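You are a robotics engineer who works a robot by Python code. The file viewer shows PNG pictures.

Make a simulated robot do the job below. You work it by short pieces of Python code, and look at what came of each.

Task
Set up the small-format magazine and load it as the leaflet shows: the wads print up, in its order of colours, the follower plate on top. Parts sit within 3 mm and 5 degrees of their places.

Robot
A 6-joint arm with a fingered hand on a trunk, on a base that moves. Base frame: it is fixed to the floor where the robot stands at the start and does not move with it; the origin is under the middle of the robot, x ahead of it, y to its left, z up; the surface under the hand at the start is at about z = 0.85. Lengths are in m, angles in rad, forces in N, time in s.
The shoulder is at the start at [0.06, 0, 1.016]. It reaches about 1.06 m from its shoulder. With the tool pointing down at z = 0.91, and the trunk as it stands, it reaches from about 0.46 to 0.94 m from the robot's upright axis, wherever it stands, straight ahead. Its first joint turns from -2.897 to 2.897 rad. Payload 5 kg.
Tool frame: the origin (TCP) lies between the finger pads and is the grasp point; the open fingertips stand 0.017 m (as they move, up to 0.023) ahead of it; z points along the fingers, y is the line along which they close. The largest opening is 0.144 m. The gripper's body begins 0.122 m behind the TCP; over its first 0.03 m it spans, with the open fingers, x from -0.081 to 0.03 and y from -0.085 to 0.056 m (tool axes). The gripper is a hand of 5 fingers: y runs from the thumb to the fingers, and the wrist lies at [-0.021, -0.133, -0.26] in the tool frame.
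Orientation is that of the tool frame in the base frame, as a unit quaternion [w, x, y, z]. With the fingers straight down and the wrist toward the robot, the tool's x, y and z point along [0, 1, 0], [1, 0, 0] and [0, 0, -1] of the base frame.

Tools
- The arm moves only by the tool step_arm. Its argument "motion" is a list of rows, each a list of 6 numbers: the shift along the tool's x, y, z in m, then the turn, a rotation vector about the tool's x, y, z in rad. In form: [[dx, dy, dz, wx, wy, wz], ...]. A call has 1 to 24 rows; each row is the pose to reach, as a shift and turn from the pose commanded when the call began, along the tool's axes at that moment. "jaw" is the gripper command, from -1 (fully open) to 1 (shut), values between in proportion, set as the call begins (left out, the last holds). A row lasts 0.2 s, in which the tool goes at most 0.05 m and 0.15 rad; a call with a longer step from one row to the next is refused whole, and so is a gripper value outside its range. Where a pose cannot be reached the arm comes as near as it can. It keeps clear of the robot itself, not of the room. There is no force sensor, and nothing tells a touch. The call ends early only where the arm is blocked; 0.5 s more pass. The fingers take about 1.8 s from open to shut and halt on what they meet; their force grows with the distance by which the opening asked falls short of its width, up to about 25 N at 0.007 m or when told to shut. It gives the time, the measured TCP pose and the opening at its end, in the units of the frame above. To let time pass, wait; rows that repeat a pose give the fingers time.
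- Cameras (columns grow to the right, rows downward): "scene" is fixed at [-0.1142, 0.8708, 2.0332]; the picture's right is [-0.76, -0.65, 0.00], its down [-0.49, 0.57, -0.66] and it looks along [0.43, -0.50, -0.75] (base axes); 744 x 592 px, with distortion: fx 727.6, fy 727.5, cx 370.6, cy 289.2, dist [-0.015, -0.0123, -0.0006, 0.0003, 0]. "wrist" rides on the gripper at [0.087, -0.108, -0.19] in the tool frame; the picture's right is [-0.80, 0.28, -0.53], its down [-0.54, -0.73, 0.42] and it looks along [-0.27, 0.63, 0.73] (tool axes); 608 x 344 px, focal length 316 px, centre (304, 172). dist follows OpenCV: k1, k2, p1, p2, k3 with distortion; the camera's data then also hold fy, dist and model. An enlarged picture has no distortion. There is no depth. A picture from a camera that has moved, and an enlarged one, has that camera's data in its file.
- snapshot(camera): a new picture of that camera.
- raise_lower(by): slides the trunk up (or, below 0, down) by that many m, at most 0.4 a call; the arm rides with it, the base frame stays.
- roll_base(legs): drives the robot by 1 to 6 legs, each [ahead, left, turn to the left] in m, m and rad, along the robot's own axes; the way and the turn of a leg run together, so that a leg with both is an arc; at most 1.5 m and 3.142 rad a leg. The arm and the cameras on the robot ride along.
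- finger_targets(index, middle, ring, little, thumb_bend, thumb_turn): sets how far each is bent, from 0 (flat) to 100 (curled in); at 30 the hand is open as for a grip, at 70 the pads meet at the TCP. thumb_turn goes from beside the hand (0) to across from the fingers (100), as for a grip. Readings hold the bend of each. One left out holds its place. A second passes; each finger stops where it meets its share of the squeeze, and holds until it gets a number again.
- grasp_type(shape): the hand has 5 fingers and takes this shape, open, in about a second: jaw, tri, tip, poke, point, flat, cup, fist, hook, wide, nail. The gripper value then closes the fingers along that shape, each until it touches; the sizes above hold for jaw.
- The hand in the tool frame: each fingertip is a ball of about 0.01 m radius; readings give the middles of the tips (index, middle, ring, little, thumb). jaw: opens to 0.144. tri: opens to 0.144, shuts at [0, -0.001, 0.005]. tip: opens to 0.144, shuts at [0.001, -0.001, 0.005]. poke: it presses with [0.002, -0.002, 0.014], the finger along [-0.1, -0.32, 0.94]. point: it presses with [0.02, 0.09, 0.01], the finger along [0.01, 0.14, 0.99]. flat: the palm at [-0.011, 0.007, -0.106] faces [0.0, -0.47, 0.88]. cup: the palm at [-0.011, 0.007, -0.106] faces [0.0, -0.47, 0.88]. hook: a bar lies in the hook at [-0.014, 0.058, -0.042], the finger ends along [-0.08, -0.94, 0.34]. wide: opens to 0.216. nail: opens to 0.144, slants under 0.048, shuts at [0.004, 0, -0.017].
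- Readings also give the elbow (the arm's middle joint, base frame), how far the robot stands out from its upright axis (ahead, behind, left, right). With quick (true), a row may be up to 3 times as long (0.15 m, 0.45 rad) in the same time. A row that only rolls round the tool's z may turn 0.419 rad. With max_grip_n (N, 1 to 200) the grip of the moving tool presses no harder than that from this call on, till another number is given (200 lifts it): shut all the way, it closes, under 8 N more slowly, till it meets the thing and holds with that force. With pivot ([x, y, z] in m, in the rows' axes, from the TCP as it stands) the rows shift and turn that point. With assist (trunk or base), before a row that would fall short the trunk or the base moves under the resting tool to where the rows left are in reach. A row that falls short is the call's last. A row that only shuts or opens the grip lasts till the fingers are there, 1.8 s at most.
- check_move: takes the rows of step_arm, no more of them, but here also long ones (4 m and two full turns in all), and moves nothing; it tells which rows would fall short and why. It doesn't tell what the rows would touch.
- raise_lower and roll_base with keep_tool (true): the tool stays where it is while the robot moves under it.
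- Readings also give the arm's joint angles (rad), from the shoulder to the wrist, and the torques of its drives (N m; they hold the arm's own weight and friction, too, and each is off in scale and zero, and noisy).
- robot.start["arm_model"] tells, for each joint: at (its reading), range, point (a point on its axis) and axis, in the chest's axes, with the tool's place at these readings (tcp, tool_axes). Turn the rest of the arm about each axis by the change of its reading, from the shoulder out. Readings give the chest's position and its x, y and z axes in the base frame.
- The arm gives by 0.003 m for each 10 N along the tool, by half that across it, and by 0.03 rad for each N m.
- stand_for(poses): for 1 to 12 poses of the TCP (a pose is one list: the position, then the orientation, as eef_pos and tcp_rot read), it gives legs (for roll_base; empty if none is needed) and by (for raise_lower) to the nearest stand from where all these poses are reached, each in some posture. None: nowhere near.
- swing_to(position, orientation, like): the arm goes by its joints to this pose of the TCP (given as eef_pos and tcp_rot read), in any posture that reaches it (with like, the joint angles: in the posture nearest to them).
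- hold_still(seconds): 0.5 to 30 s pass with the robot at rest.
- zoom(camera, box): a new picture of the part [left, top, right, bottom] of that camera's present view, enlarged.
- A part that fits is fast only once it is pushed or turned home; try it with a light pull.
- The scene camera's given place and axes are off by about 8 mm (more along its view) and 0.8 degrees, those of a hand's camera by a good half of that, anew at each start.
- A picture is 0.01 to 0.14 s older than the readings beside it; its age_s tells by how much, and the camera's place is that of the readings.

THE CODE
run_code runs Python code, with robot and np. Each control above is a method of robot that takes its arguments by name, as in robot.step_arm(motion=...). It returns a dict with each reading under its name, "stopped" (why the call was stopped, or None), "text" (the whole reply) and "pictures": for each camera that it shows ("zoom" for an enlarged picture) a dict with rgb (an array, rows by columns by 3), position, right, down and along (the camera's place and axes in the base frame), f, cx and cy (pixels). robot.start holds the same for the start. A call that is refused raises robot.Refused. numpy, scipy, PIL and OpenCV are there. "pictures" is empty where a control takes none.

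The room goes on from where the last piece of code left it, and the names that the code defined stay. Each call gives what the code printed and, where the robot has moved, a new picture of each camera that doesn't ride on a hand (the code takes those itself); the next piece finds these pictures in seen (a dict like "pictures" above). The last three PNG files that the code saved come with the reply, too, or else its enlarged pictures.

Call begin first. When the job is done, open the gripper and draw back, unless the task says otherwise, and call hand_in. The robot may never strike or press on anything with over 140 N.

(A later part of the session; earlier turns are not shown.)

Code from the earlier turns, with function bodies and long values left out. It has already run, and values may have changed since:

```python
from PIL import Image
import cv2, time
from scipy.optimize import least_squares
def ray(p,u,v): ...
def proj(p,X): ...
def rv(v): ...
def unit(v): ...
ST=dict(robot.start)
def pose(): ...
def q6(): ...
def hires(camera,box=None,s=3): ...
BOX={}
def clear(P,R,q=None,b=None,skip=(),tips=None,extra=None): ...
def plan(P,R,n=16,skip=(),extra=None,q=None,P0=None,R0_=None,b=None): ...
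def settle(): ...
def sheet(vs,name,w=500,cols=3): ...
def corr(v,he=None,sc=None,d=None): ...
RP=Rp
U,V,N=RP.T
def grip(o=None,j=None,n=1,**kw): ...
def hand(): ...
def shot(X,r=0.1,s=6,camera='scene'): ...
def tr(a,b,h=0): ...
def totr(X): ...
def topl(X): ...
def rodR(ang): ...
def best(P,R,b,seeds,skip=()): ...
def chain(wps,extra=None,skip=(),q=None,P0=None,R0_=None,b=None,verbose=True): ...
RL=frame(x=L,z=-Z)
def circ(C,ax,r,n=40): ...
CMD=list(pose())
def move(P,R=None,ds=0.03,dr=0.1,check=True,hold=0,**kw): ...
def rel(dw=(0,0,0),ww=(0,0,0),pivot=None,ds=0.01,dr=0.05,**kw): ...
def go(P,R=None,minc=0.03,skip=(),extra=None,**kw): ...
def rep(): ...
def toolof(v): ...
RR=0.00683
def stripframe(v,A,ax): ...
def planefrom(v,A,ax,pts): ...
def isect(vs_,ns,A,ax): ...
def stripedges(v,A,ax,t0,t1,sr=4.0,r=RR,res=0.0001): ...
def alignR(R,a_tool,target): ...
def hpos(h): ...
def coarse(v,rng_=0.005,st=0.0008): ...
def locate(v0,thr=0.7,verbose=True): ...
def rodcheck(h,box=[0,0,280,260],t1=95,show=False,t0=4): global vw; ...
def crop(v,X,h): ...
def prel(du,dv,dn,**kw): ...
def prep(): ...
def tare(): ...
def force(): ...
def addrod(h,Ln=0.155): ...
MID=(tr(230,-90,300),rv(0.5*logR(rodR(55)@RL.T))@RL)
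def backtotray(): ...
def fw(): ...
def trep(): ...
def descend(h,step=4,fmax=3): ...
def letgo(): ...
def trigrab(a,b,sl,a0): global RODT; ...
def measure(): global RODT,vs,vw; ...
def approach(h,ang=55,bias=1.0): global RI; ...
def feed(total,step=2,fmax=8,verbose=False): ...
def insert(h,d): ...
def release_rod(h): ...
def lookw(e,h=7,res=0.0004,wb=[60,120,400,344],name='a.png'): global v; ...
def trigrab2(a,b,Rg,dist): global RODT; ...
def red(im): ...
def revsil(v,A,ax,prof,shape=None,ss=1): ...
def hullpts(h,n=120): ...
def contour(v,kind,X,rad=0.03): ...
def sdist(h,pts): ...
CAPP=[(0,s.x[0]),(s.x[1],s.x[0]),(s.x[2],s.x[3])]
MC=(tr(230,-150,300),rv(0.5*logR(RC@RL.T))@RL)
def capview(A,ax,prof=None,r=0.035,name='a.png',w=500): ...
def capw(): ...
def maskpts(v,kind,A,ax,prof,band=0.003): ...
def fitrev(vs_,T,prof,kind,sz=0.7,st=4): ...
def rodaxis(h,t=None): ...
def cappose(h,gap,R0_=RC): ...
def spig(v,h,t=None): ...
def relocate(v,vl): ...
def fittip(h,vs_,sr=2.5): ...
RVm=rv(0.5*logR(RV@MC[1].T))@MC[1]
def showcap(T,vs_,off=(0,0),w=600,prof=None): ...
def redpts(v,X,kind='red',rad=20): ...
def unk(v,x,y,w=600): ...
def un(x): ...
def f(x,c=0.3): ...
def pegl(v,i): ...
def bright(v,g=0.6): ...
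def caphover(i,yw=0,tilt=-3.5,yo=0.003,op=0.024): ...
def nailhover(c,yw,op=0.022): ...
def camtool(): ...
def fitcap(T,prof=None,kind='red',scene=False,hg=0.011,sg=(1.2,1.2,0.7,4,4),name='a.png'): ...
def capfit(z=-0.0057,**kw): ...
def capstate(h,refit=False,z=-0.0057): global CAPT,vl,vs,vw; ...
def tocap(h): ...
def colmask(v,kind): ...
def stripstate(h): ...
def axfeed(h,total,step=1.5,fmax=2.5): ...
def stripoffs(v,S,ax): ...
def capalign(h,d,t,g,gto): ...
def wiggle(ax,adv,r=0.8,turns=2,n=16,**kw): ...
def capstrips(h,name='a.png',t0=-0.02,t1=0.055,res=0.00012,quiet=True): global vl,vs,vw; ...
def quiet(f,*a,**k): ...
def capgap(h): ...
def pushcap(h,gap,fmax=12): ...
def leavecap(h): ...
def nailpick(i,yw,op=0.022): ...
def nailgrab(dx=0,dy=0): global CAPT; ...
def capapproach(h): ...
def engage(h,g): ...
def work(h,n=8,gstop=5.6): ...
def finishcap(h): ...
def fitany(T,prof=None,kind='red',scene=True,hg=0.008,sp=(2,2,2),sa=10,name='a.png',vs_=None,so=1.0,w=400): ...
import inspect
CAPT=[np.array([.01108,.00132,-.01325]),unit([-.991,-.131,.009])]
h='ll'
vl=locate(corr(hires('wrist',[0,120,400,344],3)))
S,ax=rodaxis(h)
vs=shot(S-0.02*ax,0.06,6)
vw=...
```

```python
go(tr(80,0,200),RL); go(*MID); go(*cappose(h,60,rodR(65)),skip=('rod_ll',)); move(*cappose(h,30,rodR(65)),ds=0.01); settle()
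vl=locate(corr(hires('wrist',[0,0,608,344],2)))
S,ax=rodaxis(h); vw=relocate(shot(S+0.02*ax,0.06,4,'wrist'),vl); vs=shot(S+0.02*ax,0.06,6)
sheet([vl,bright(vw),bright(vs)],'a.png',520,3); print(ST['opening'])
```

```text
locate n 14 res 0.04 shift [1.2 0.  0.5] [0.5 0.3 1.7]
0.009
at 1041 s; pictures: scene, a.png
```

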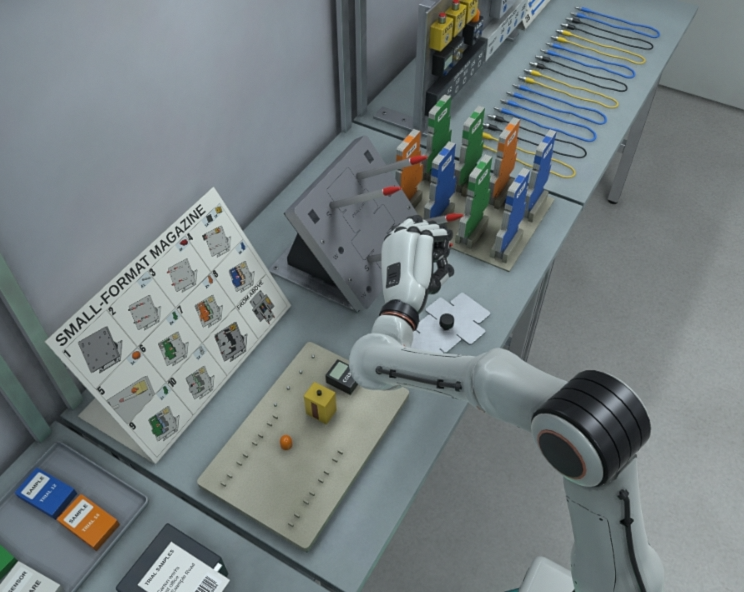

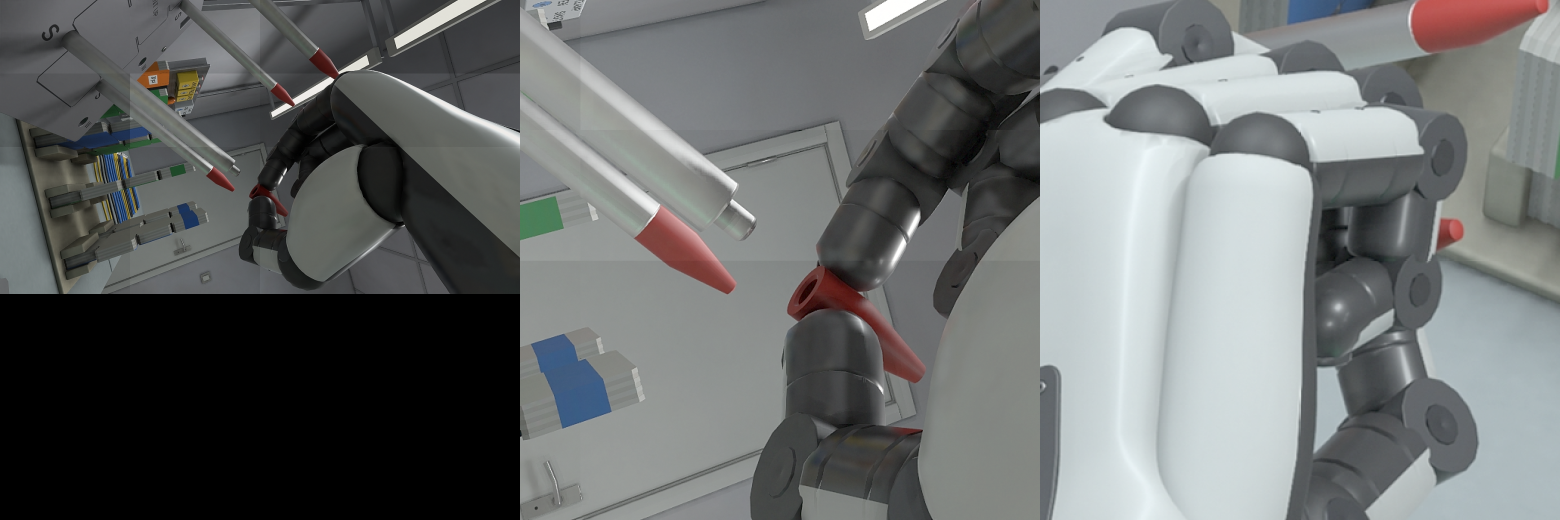

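```python
vw=relocate(shot(S+0.005*ax,0.05,5.9,'wrist'),vl)
fittip(h,[vw])
S,ax=rodaxis(h)
Pt,Rt=toolof(vl)
def rep(T=None):
    T=CAPT if T is None else T
    d=Pt+Rt@T[0]-S; g=d@ax; lat=RP.T@(d-g*ax)*1000
    print('lateral',np.round(lat[:2],2),'gap',round(g*1000,1),'tilt',np.round(np.degrees(RP.T@(Rt@T[1]-ax))[:2],1)); return lat,g*1000
rep()
c=Pt+Rt@(CAPT[0]+0.015*CAPT[1])
v1=shot(c,0.03,5.9,'wrist'); v2=shot(c,0.04,6)
ims=[]
for v in (relocate(v1,vl),v2):
    im=bright(v,0.75)['rgb']; A=Pt+Rt@CAPT[0]
    for ln in (revsil(v,A,Rt@CAPT[1],CAPP),proj(v,circ(A,Rt@CAPT[1],CAPP[0][1]/1000)),proj(v,circ(A,Rt@CAPT[1],0.0035)),proj(v,circ(S,ax,RR)),proj(v,circ(S+0.0095*ax,ax,0.0024))): cv2.polylines(im,[np.round(ln*16).astype(np.int32)],True,(0,255,0),1,cv2.LINE_AA,4)
    ims.append(dict(rgb=im))
sheet(ims,'a.png',700,2); print(CAPP)
print('view dir',np.round(RP.T@unit(S-vl['position']),2),np.round(RP.T@unit(S-v2['position']),2))
```

```text
edges [ 0.08 -0.18  6.92] 1.85
ll [  0.3216  -3.3871 145.    ]
lateral [ 1.96 -0.92] gap 28.7 tilt [0.1 0.2]
[(0, np.float64(6.889962084600773)), (np.float64(14.166000960880751), np.float64(6.889962084600773)), (np.float64(35.42207437133236), np.float64(2.7493797682166807))]
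view dir [0.97 0.16 0.16] [ 0.63 -0.39 -0.67]
at 1041 s; pictures: a.png
```

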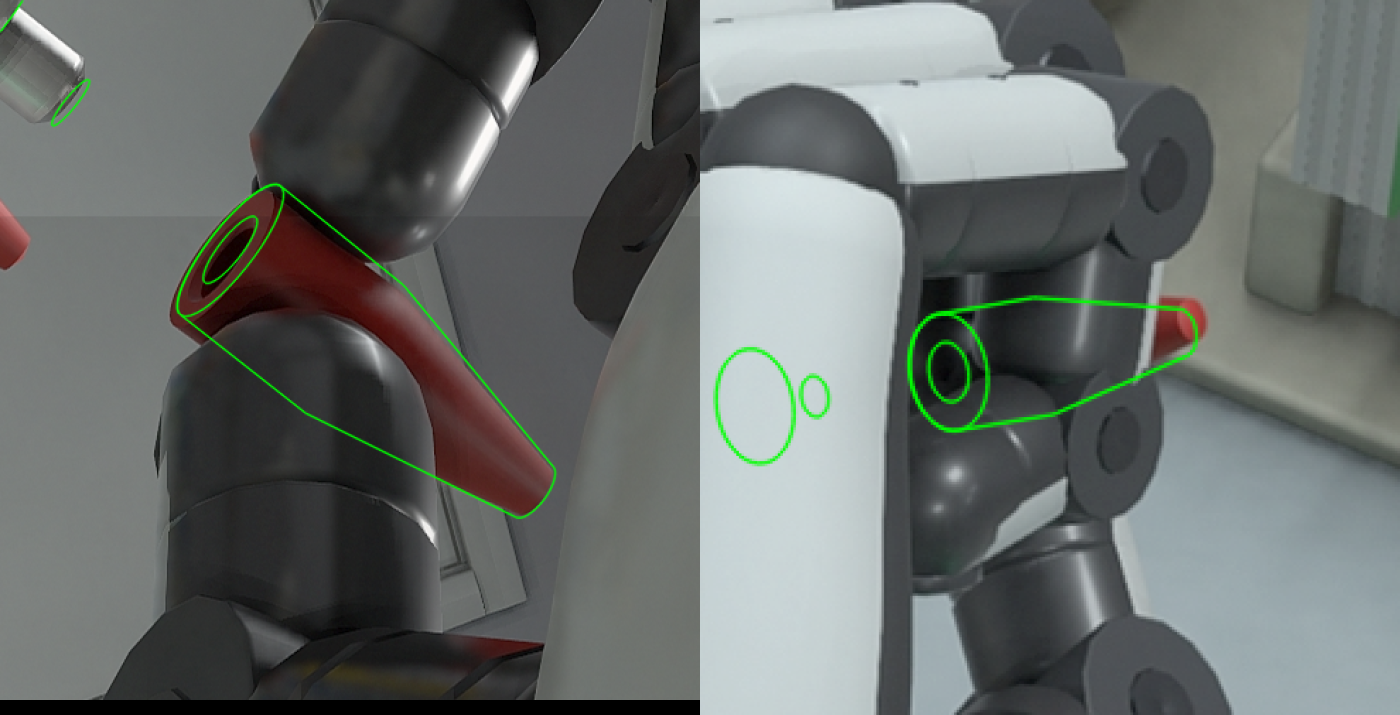

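```python
v1r=relocate(v1,vl)
def ray_hit(v,px): return v['position'],ray(v,px)
vm=relocate(shot(Pt+Rt@CAPT[0],0.012,5.9,'wrist'),vl); vp=shot(Pt+Rt@(CAPT[0]+0.0354*CAPT[1]),0.012,6)
print(vm['rgb'].shape,vp['rgb'].shape,v1r['rgb'].shape,v2['rgb'].shape)
a=Image.fromarray(bright(vm,0.55)['rgb']).resize((700,700),Image.BICUBIC); b=Image.fromarray(vp['rgb']).resize((700,700),Image.BICUBIC)
Image.fromarray(np.hstack([np.array(a),np.array(b)])).save('a.png')
```

```text
(206, 200, 3) (90, 84, 3) (495, 495, 3) (276, 270, 3)
at 1041 s; pictures: a.png
```

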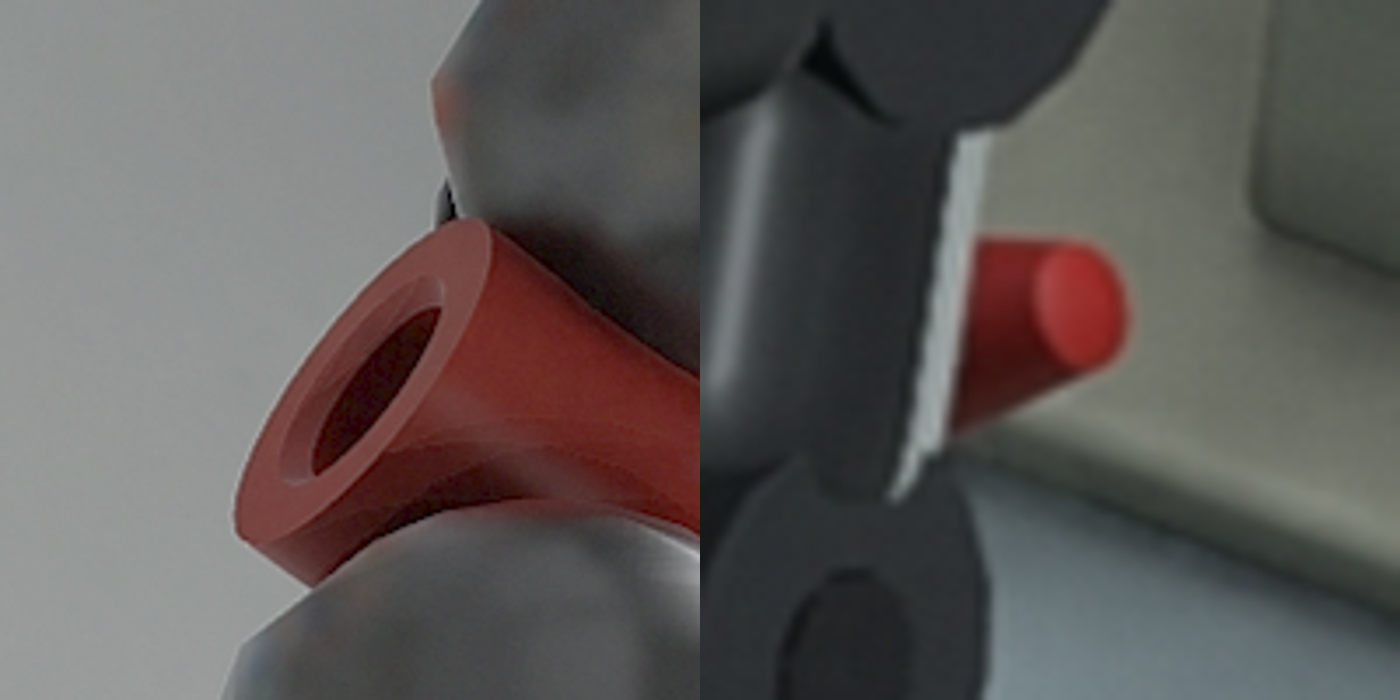

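```python
def sc700(v,p,w=700,hh=700): p=np.array(p,float); return (p+0.5)*[v['rgb'].shape[1]/w,v['rgb'].shape[0]/hh]-0.5
rim=sc700(vm,[(478,218),(492,240),(486,290),(441,390),(392,452),(300,527),(255,542),(236,515),(245,470),(290,380),(340,312),(400,255),(440,228)])
pend=sc700(v1r,[(537,493)])[0]; send_=sc700(vp,[(380,306)])[0]
def curved(pts,curve):
    from scipy.spatial import cKDTree
    return cKDTree(curve).query(pts)[0]
def dcirc(A,a,r,n=1500):
    e1=unit(np.cross(a,[0.3,0.5,0.8])); e2=np.cross(a,e1); t=np.linspace(0,2*np.pi,n)[:,None]; return A+r*(np.cos(t)*e1+np.sin(t)*e2)
A0=Pt+Rt@CAPT[0]; a0=Rt@CAPT[1]
def un(x): return A0+RP@x[:3]/1000,unit(a0+(U*x[3]+V*x[4])/57.3)
def f(x):
    A,a=un(x); E=A+0.0354*a
    return np.r_[curved(rim,proj(vm,dcirc(A,a,x[5]/1000)))/0.7,(proj(v1r,E)[0]-pend)/2,(proj(vp,E)[0]-send_)/1.0,x[:3]/2,x[3:5]/4,(x[5]-6.95)/0.06]
s=least_squares(f,[0,-1,0,0,0,6.95],diff_step=None,jac=lambda x:np.array([(f(x+d)-f(x-d))/0.04 for d in np.eye(6)*0.02]).T)
print(np.round(s.x,2),np.round(s.fun,1)); print(np.sqrt(np.diag(np.linalg.inv(s.jac.T@s.jac))))
A,a=un(s.x); T1=[Rt.T@(A-Pt),Rt.T@a]; print(T1); rep(T1)
```

```text
[ 1.22 -0.77  0.26  1.39  1.68  6.93] [ 0.4  1.4  0.8  1.8  1.2  1.   0.5  0.2  0.1  0.5  0.9  0.2  0.1 -3.7 -2.3 -0.9 -0.1  0.6 -0.4  0.1  0.3  0.4 -0.3]
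[0.3168 0.072  0.1067 0.3651 0.2592 0.0404]
[array([ 0.0108,  0.0011, -0.0118]), array([-0.9953, -0.0946,  0.0188])]
lateral [ 3.18 -1.68] gap 29.0 tilt [1.5 1.9]
at 1041 s; pictures: none, as the robot has not moved
```

```python
pend=proj(v1r,A0+0.0354*a0)[0]
s=least_squares(f,[0,-1,0,0,0,6.95],jac=lambda x:np.array([(f(x+d)-f(x-d))/0.04 for d in np.eye(6)*0.02]).T)
print(np.round(s.x,2),np.round(s.fun,1))
A,a=un(s.x); CAPT=[Rt.T@(A-Pt),Rt.T@a]; lat,g=rep()
def wlook(name='a.png',box=[0,0,400,344]):
    global vl,Pt,Rt,S,ax,vw,vs
    vl=locate(corr(hires('wrist',box,3)),verbose=False); Pt,Rt=toolof(vl); S,ax=rodaxis(h); lat,g=rep()
    vw=relocate(shot(S+0.012*ax,0.036,5.9,'wrist'),vl); vs=shot(S+0.03*ax,0.03,6); ims=[]
    for v in (vw,vs):
        im=bright(v,0.7)['rgb']; A=Pt+Rt@CAPT[0]; k=700/im.shape[1]; im=cv2.resize(im,(700,int(round(im.shape[0]*k))),interpolation=cv2.INTER_CUBIC)
        for ln in (revsil(v,A,Rt@CAPT[1],CAPP),proj(v,circ(A,Rt@CAPT[1],CAPP[0][1]/1000)),proj(v,circ(S,ax,RR)),proj(v,circ(S+0.0095*ax,ax,0.0024))): cv2.polylines(im,[np.round(((ln+0.5)*k-0.5)*16).astype(np.int32)],True,(0,255,0),1,cv2.LINE_AA,4)
        ims.append(dict(rgb=im))
    sheet(ims,name,700,2); return lat,g
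# rotate about the mouth to align, and translate
Rn=alignR(Rt,CAPT[1],ax); dR=Rn@Rt.T
Pn=S+0.013*ax-Rn@CAPT[0]
move(CMD[0]+(Pn-Pt),dR@CMD[1],ds=0.004); settle(); lat,g=wlook()
```

```text
[ 1.12 -0.78  0.22  1.61  1.68  6.92] [ 0.6  1.3  0.9  1.6  1.   1.1  0.4  0.1  0.1  0.2  0.6  0.1  0.  -2.4 -1.5 -0.9 -0.1  0.6 -0.4  0.1  0.4  0.4 -0.5]
lateral [ 3.08 -1.7 ] gap 29.0 tilt [1.7 1.9]
lateral [-0.34 -0.42] gap 12.2 tilt [ 0.2 -0.1]
at 1043 s; pictures: scene, a.png
```

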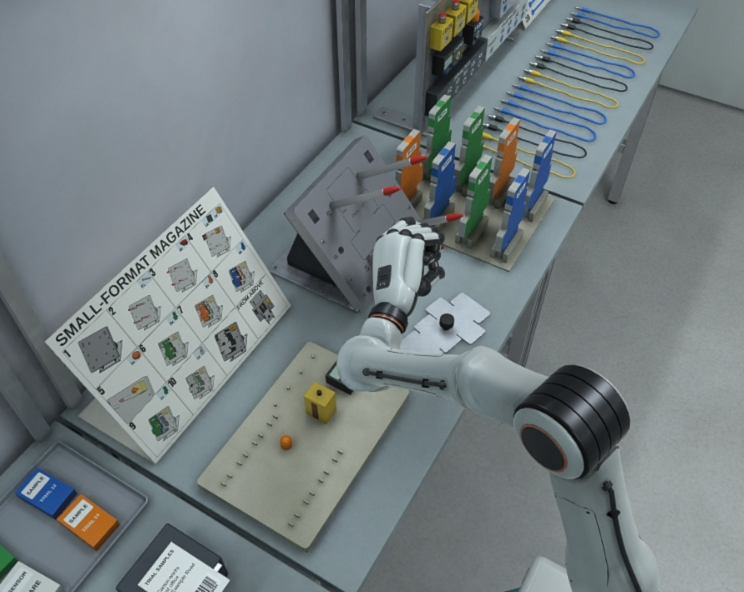

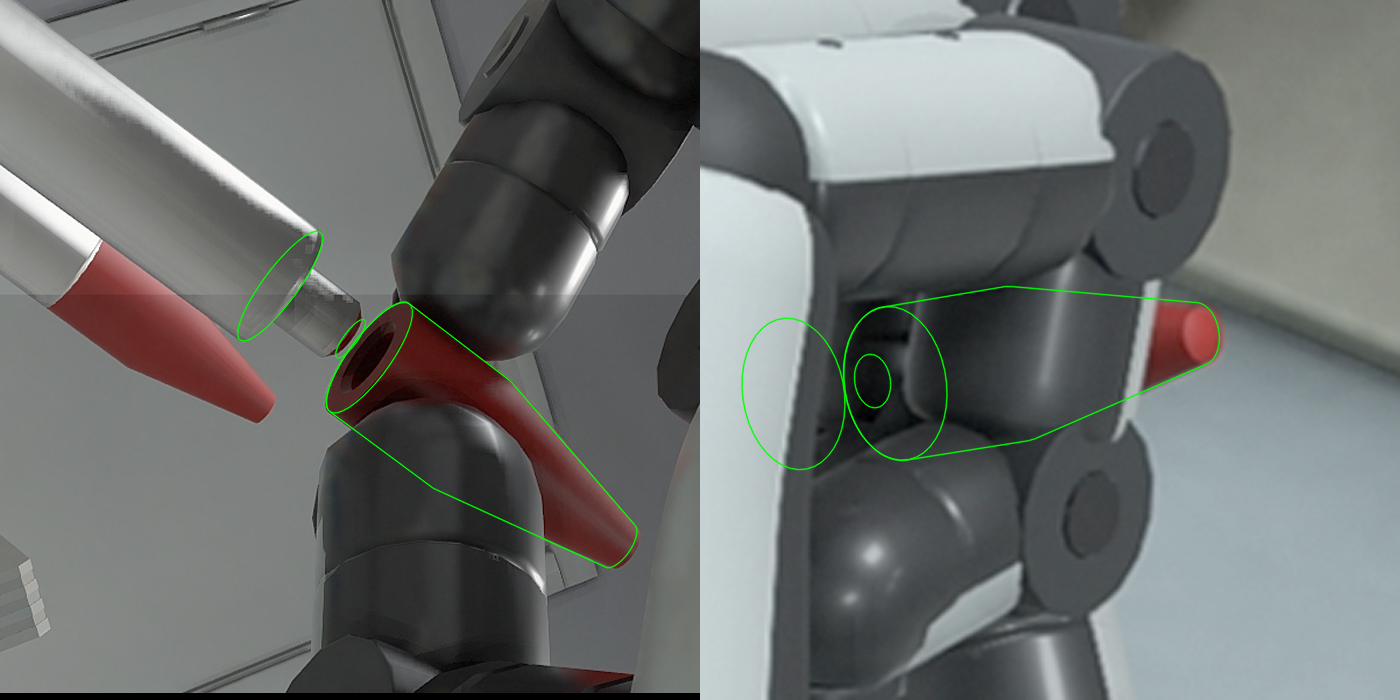

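```python
rel(RP[:,:2]@(-lat[:2])/1000-0.001*ax); settle(); tare()
axfeed(h,3.0,1.0,1.5); lat,g=wlook(); print(force(),ST['opening'])
```

```text
[0.3, -0.0, -0.4]
lateral [-0.12  0.08] gap 8.9 tilt [ 0.2 -0.1]
[ 0.7104  0.266  -0.3716] 0.009
at 1047 s; pictures: scene, a.png
```

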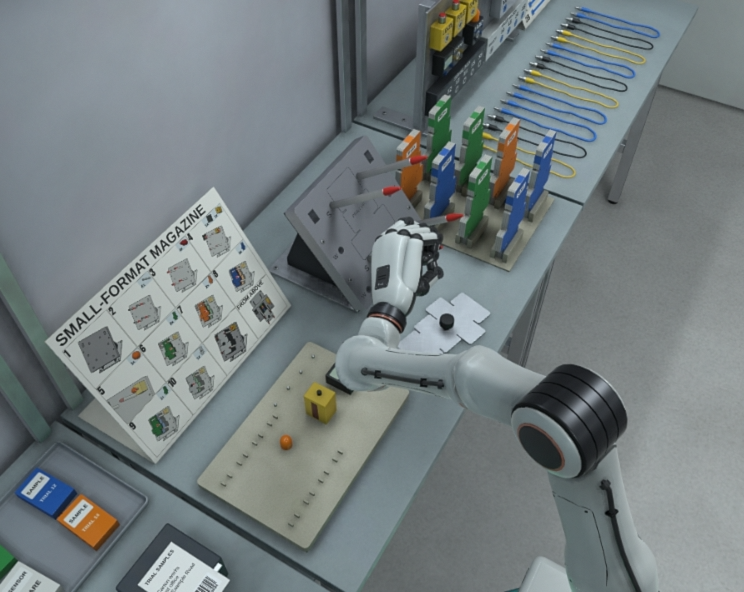

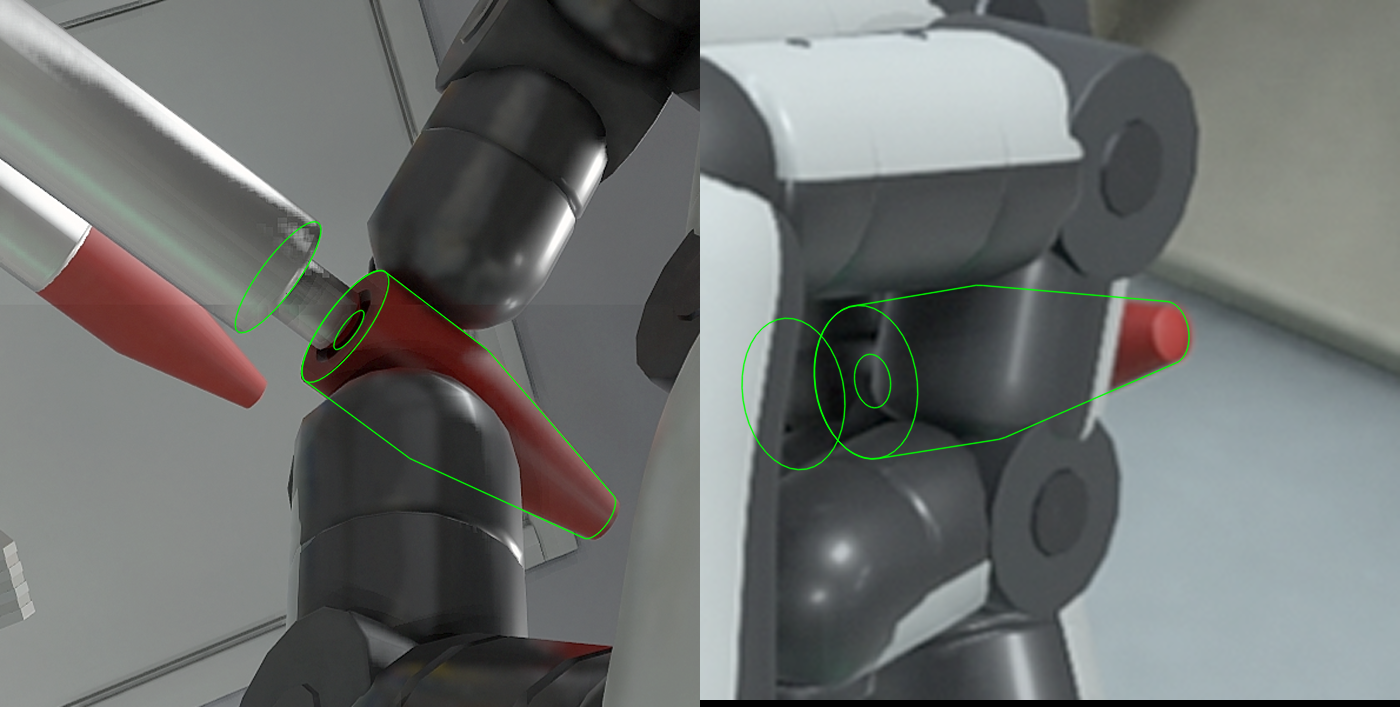

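```python
axfeed(h,2.0,1.0,1.3); grip(j=1,max_grip_n=7); settle(); print(force(),ST['opening'])
axfeed(h,3.0,1.0,5.5); lat,g=wlook(); print(force(),ST['opening'])
```

```text
[-0.5, -0.9]
[ 1.1056 -0.3859 -0.9364] 0.008
[-1.6, -2.0, -2.8]
lateral [-0.3   1.02] gap 4.2 tilt [ 0.2 -0.1]
[ 1.3859 -0.1543 -2.7725] 0.0068
at 1053 s; pictures: scene, a.png
```

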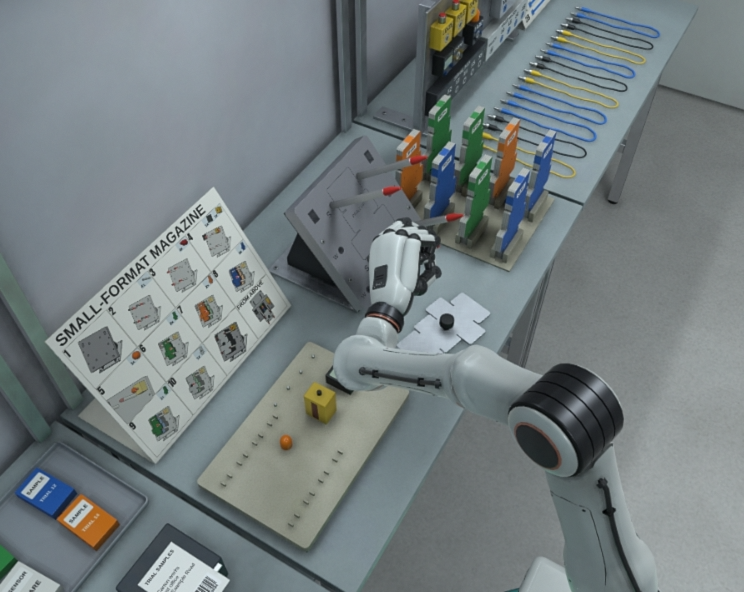

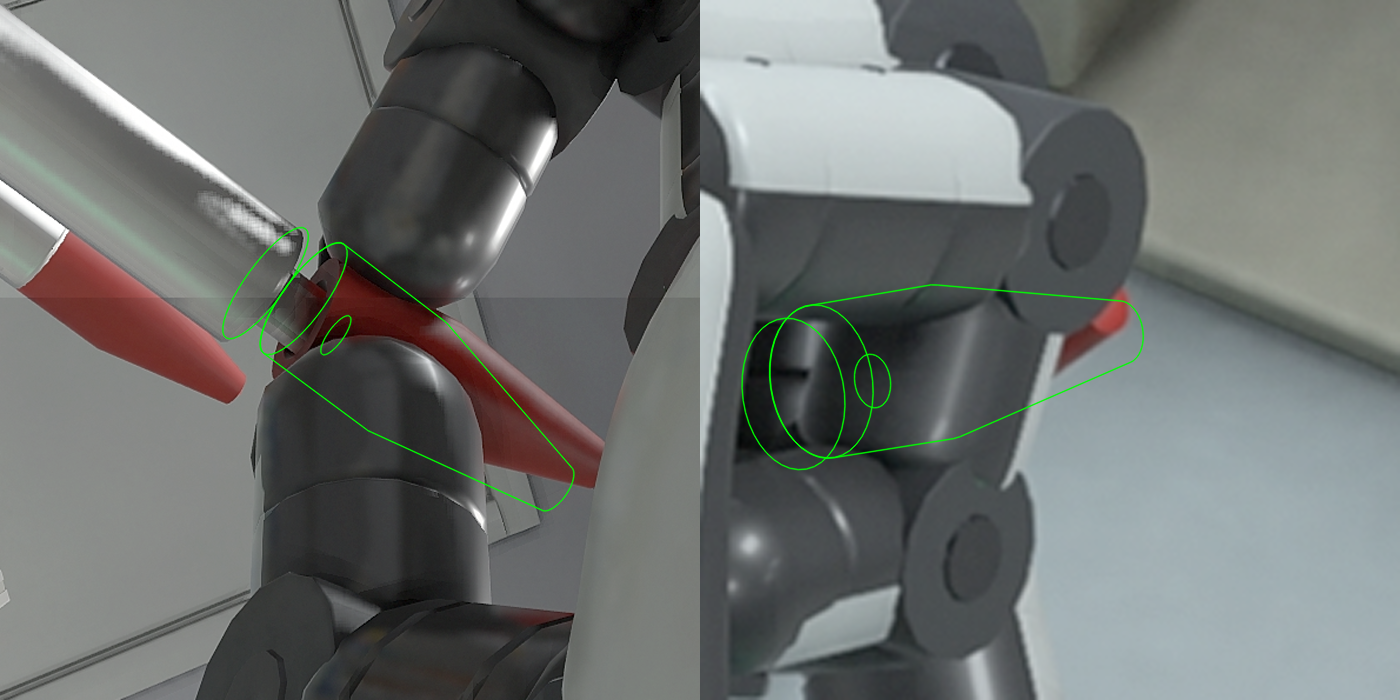

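```python
grip(j=1,max_grip_n=4); settle()
vl=locate(corr(hires('wrist',[0,0,400,344],3)),verbose=False); Pt,Rt=toolof(vl)
vm=relocate(shot(S+0.008*ax,0.016,5.9,'wrist'),vl); vp=shot(S+0.04*ax,0.016,6); vw=relocate(shot(S+0.02*ax,0.032,5.9,'wrist'),vl)
R7=lambda v,g=0.6:np.array(Image.fromarray(bright(v,g)['rgb']).resize((700,700),Image.BICUBIC))
Image.fromarray(np.hstack([R7(vm),R7(vp,0.9)])).save('a.png'); Image.fromarray(R7(vw)).save('b.png'); print(force(),ST['opening']); print(hand())
```

```text
[ 0.2667 -0.3573 -2.4841] 0.0063
nail 0.0063 [74.0, 99.0, 100.0, 100.0, 54.0, 100.0] [[0.0047, 0.0139, -0.0163], [-0.0122, -0.0041, -0.0797], [-0.0363, -0.0067, -0.0899], [-0.0523, -0.0089, -0.0979], [0.0041, -0.0147, -0.0181]]
None
at 1054 s; pictures: scene, a.png, b.png
```

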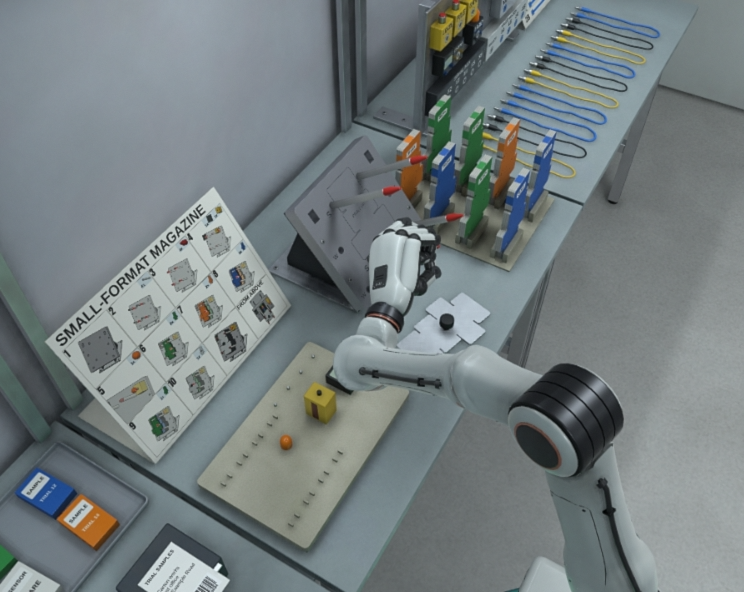

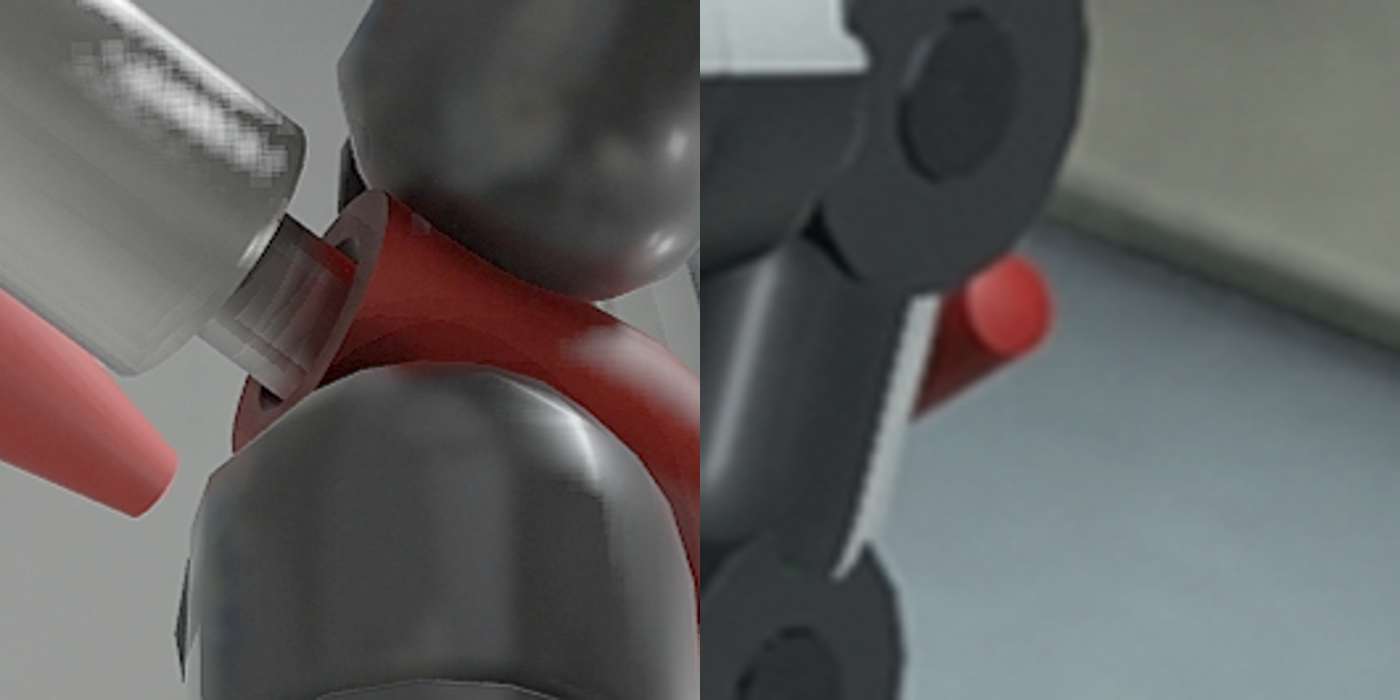

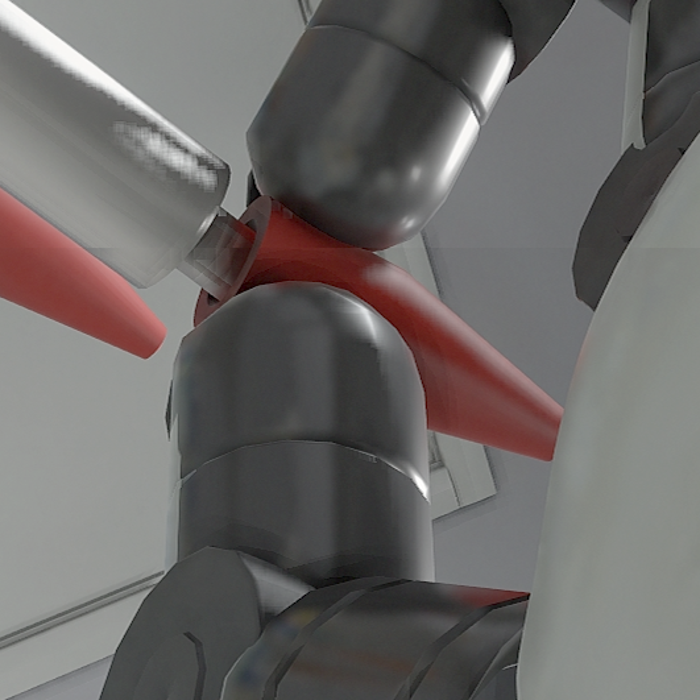

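```python
rim=sc700(vm,[(378,187),(390,205),(380,260),(355,320),(325,368),(232,440),(238,405),(247,378),(325,232),(350,205)])
send_=sc700(vp,[(310,303)])[0]
sil=sc700(vw,[(440,300),(500,357),(555,410),(450,436),(500,447),(550,459)])
A0=S+0.006*ax; a0=ax.copy()
def f(x):
    A,a=un(x); E=A+0.0354*a
    return np.r_[curved(rim,proj(vm,dcirc(A,a,0.00692)))/1.0,sdist(revsil(vw,A,a,CAPP),sil.astype(np.float32))/1.5,(proj(vp,E)[0]-send_)/1.0,x[:3]/[1,1,2],x[3:5]/20]
s=least_squares(f,[0,0,0,5,5],jac=lambda x:np.array([(f(x+d)-f(x-d))/0.04 for d in np.eye(5)*0.02]).T)
print(np.round(s.x,2),np.round(s.fun,1)); A,a=un(s.x); print('in tool',Rt.T@(A-Pt),Rt.T@a); print(np.round(RP.T@Rt,2))
```

```text
[ 1.35 -0.09  0.08 -5.07  6.68] [ 0.3  0.6  0.1  0.3  0.7  0.4  0.2  0.4  0.2  0.2 -1.5  0.4  2.4  0.2  2.3 -1.1 -0.4  0.2  1.4 -0.1  0.  -0.3  0.3]
in tool [ 0.0091  0.0006 -0.0099] [-0.9935 -0.0244 -0.1113]
[[-0.03  0.42  0.91]
 [-0.07  0.9  -0.42]
 [-1.   -0.07  0.01]]
at 1054 s; pictures: none, as the robot has not moved
```

```python
def wrot(w,piv,d=np.zeros(3),**kw):
    Rw=rv(w); return move(piv+Rw@(CMD[0]-piv)+d,Rw@CMD[1],**kw)
w=np.cross(a,ax); w=unit(w)*np.radians(9.0)
wrot(w,S+0.0075*ax,d=-0.0006*U,dr=0.04); settle(); print(force(),ST['opening'])
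def capfit2(x0=(0,0,0,0,0),g0=0.006,name='a.png'):
    global vl,Pt,Rt,vw,vp
    vl=locate(corr(hires('wrist',[0,0,400,344],3)),verbose=False); Pt,Rt=toolof(vl)
    vw=relocate(shot(S+0.02*ax,0.032,5.9,'wrist'),vl); vp=shot(S+0.035*ax,0.02,6)
    ims=[]
    for v in (vw,vp):
        im=bright(v,0.7)['rgb']; k=700/im.shape[1]; im=cv2.resize(im,(700,int(round(im.shape[0]*k))),interpolation=cv2.INTER_CUBIC)
        for ln in (revsil(v,S+g0*ax,ax,CAPP),proj(v,circ(S,ax,RR)),proj(v,circ(S+g0*ax,ax,RR))): cv2.polylines(im,[np.round(((ln+0.5)*k-0.5)*16).astype(np.int32)],True,(0,255,0),1,cv2.LINE_AA,4)
        ims.append(dict(rgb=im))
    sheet(ims,name,700,2)
capfit2()
```

```text
[ 0.4877 -0.4648 -1.7968] 0.0062
at 1056 s; pictures: scene, a.png
```

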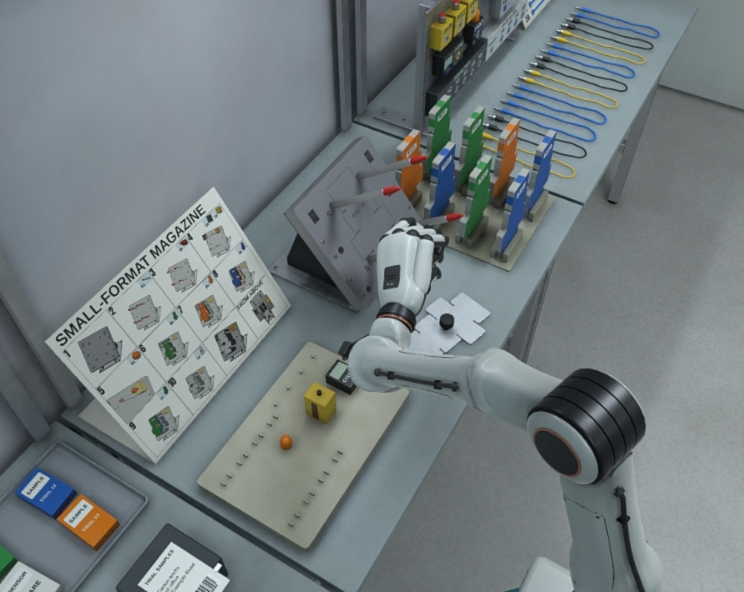

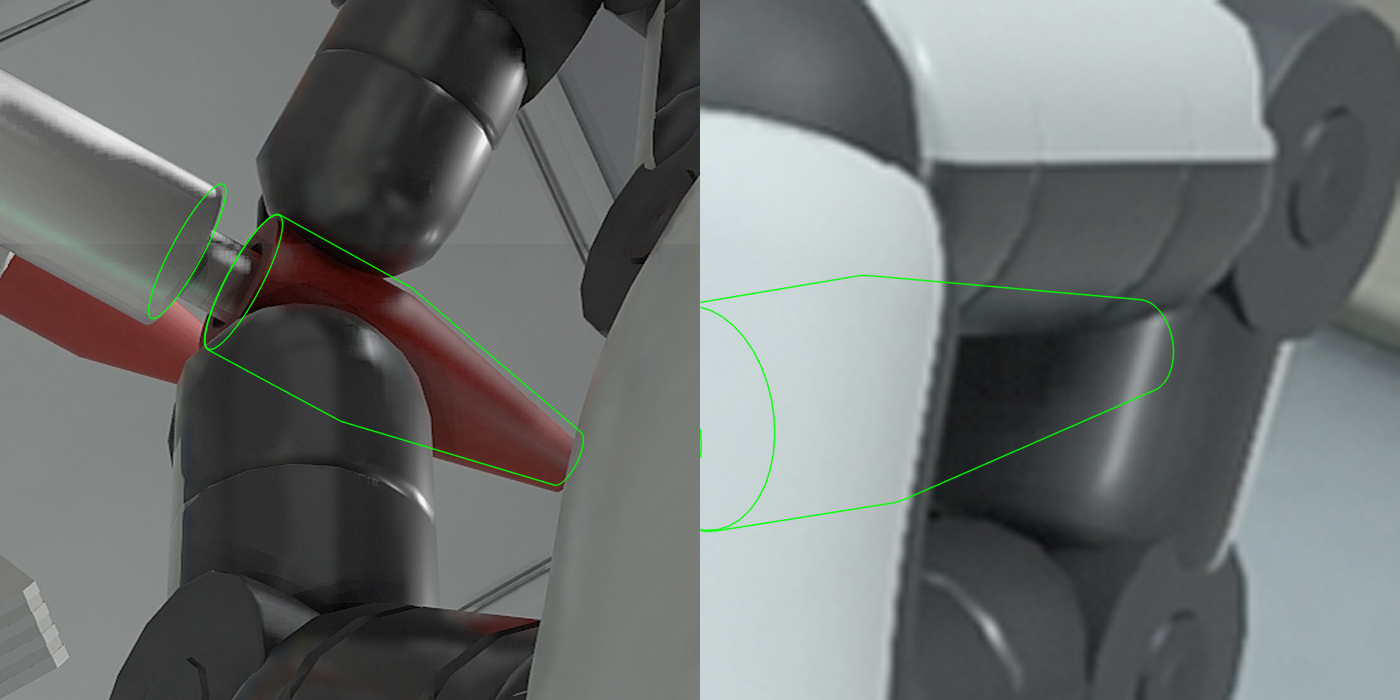

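```python
grip(j=1,max_grip_n=5); settle(); axfeed(h,2.4,0.8,4.5); print(force(),ST['opening']); capfit2(g0=0.0045)
```

```text
[-2.6, -3.8, -3.6]
[ 0.5994 -0.9358 -3.6344] 0.0063
at 1060 s; pictures: scene, a.png
```

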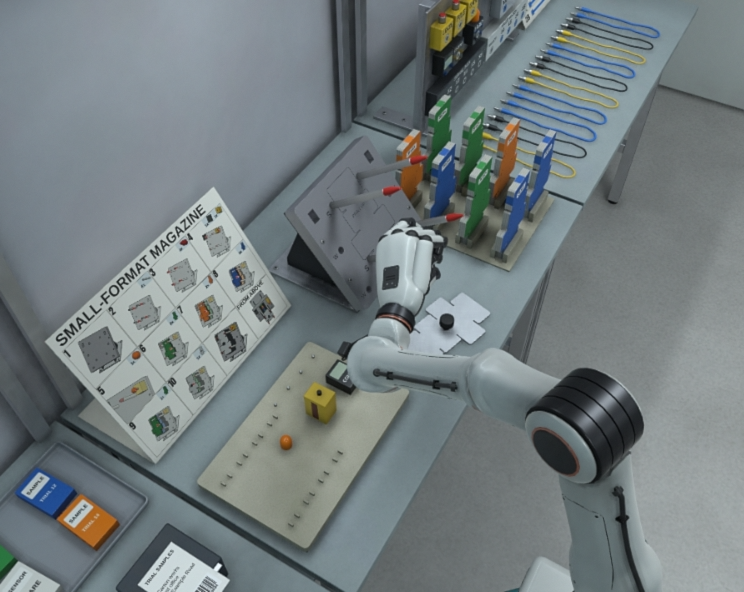

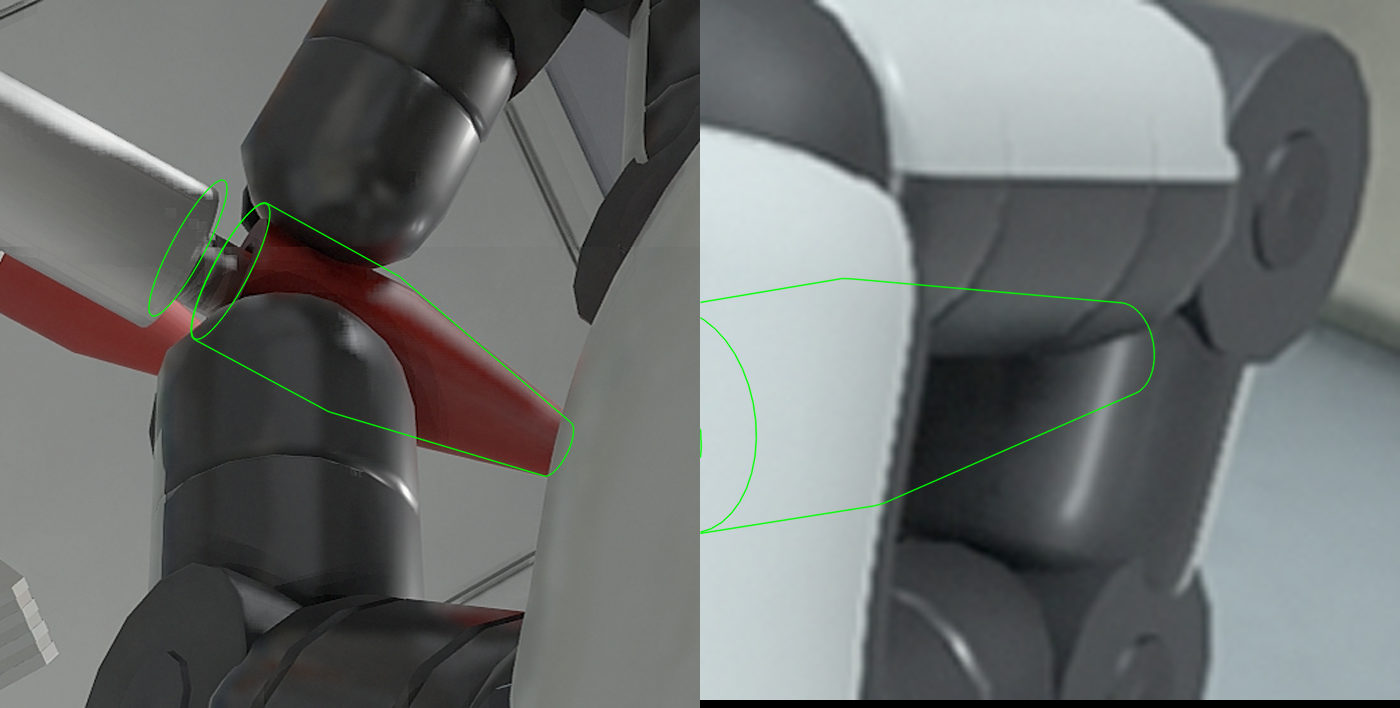

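```python
axfeed(h,0.8,0.8,5); rel(0.0015*ax); settle(); print(force()); grip(0.014); grip(0.024,max_grip_n=25); settle(); capfit2(g0=0.004)
```

```text
[-3.9]
[ 0.6453 -0.5527 -0.0005]
at 1065 s; pictures: scene, a.png
```

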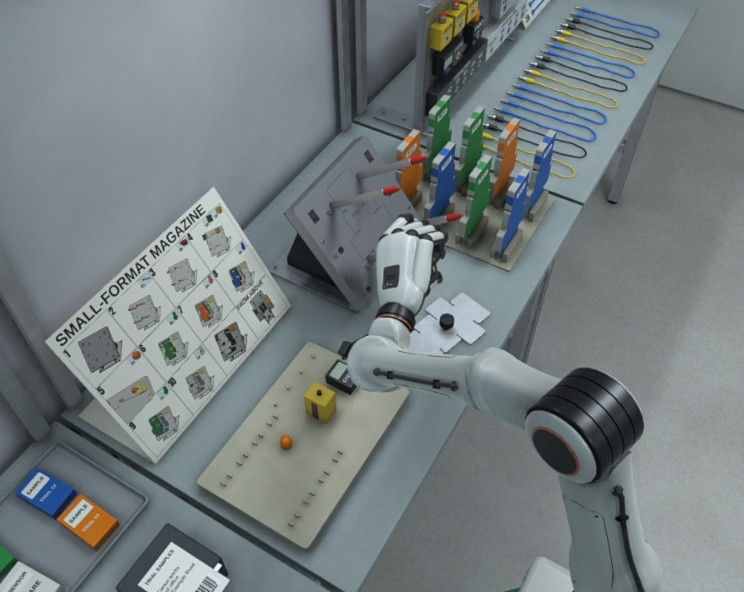

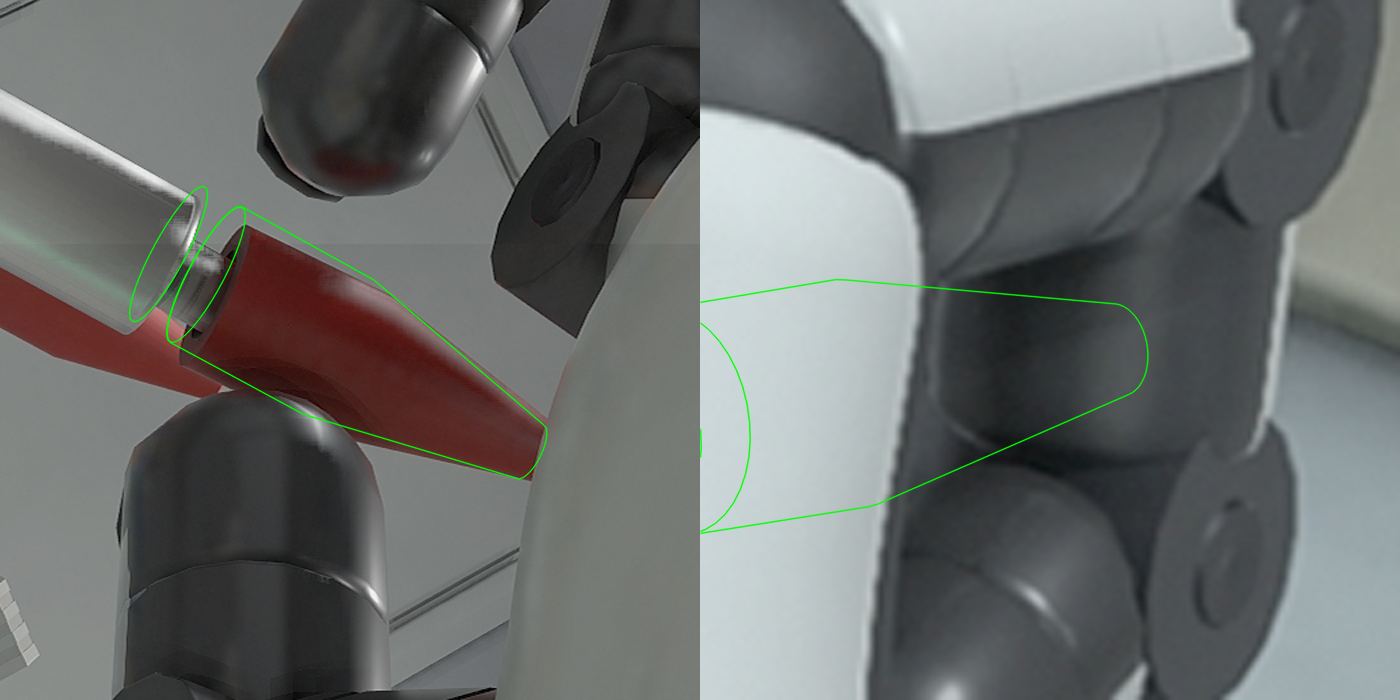

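```python
rel(-0.030*CMD[1][:,2],ds=0.005); settle()
vl=locate(corr(hires('wrist',[0,0,400,344],3)),verbose=False); vw=relocate(shot(S-0.01*ax,0.05,5.9,'wrist'),vl); 
R=alignR(rodR(65),np.array([-1.,0,0]),ax); c=np.array([0.0108,-0.0005,-0.016])
Pp=lambda g:S+(0.0354+g/1000)*ax-R@c
print(chain([(Pp(22)-0.03*R[:,2],R),(Pp(22),R),(Pp(0),R)],skip=('rod_ll',)))
move(Pp(22)-0.03*R[:,2],R,ds=0.01); grip(j=1,max_grip_n=15); settle(); hand()
vs=shot(S+0.01*ax,0.06,6); sheet([bright(vw),bright(vs)],'b.png',500,2)
move(Pp(22),R,ds=0.01); settle(); capfit2(g0=0.005)
Pt,Rt=toolof(vl); d=Pt+Rt@c-S; print(np.round(RP.T@(d-(d@ax)*ax)*1000,1),(d@ax)*1000-35.4)
```

```text
[ 0.26  0.22  2.04 -2.45  1.66  1.18] {'s': 0.226, 'j2': 0.22, 'c': (0.054, 'rod_ul')}
   [ 0.32  0.24  2.04 -2.48  1.61  1.24] {'s': 0.23, 'j2': 0.23, 'c': (0.056, 'rod_ul')}
   [ 0.31  0.3   2.   -2.49  1.63  1.24] {'s': 0.227, 'j2': 0.25, 'c': (0.054, 'rod_ul')}
[ 0.311   0.3047  1.9964 -2.4857  1.6331  1.2409]
nail 0.0001 [75.0, 97.0, 99.0, 100.0, 57.0, 100.0] [[0.0049, 0.007, -0.0163], [-0.0115, -0.0049, -0.0766], [-0.0352, -0.0096, -0.087], [-0.0513, -0.0097, -0.0951], [0.0025, -0.0102, -0.0181]]
[ 1.8 -1.  -0. ] 21.784364620912072
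at 1072 s; pictures: scene, b.png, a.png
```

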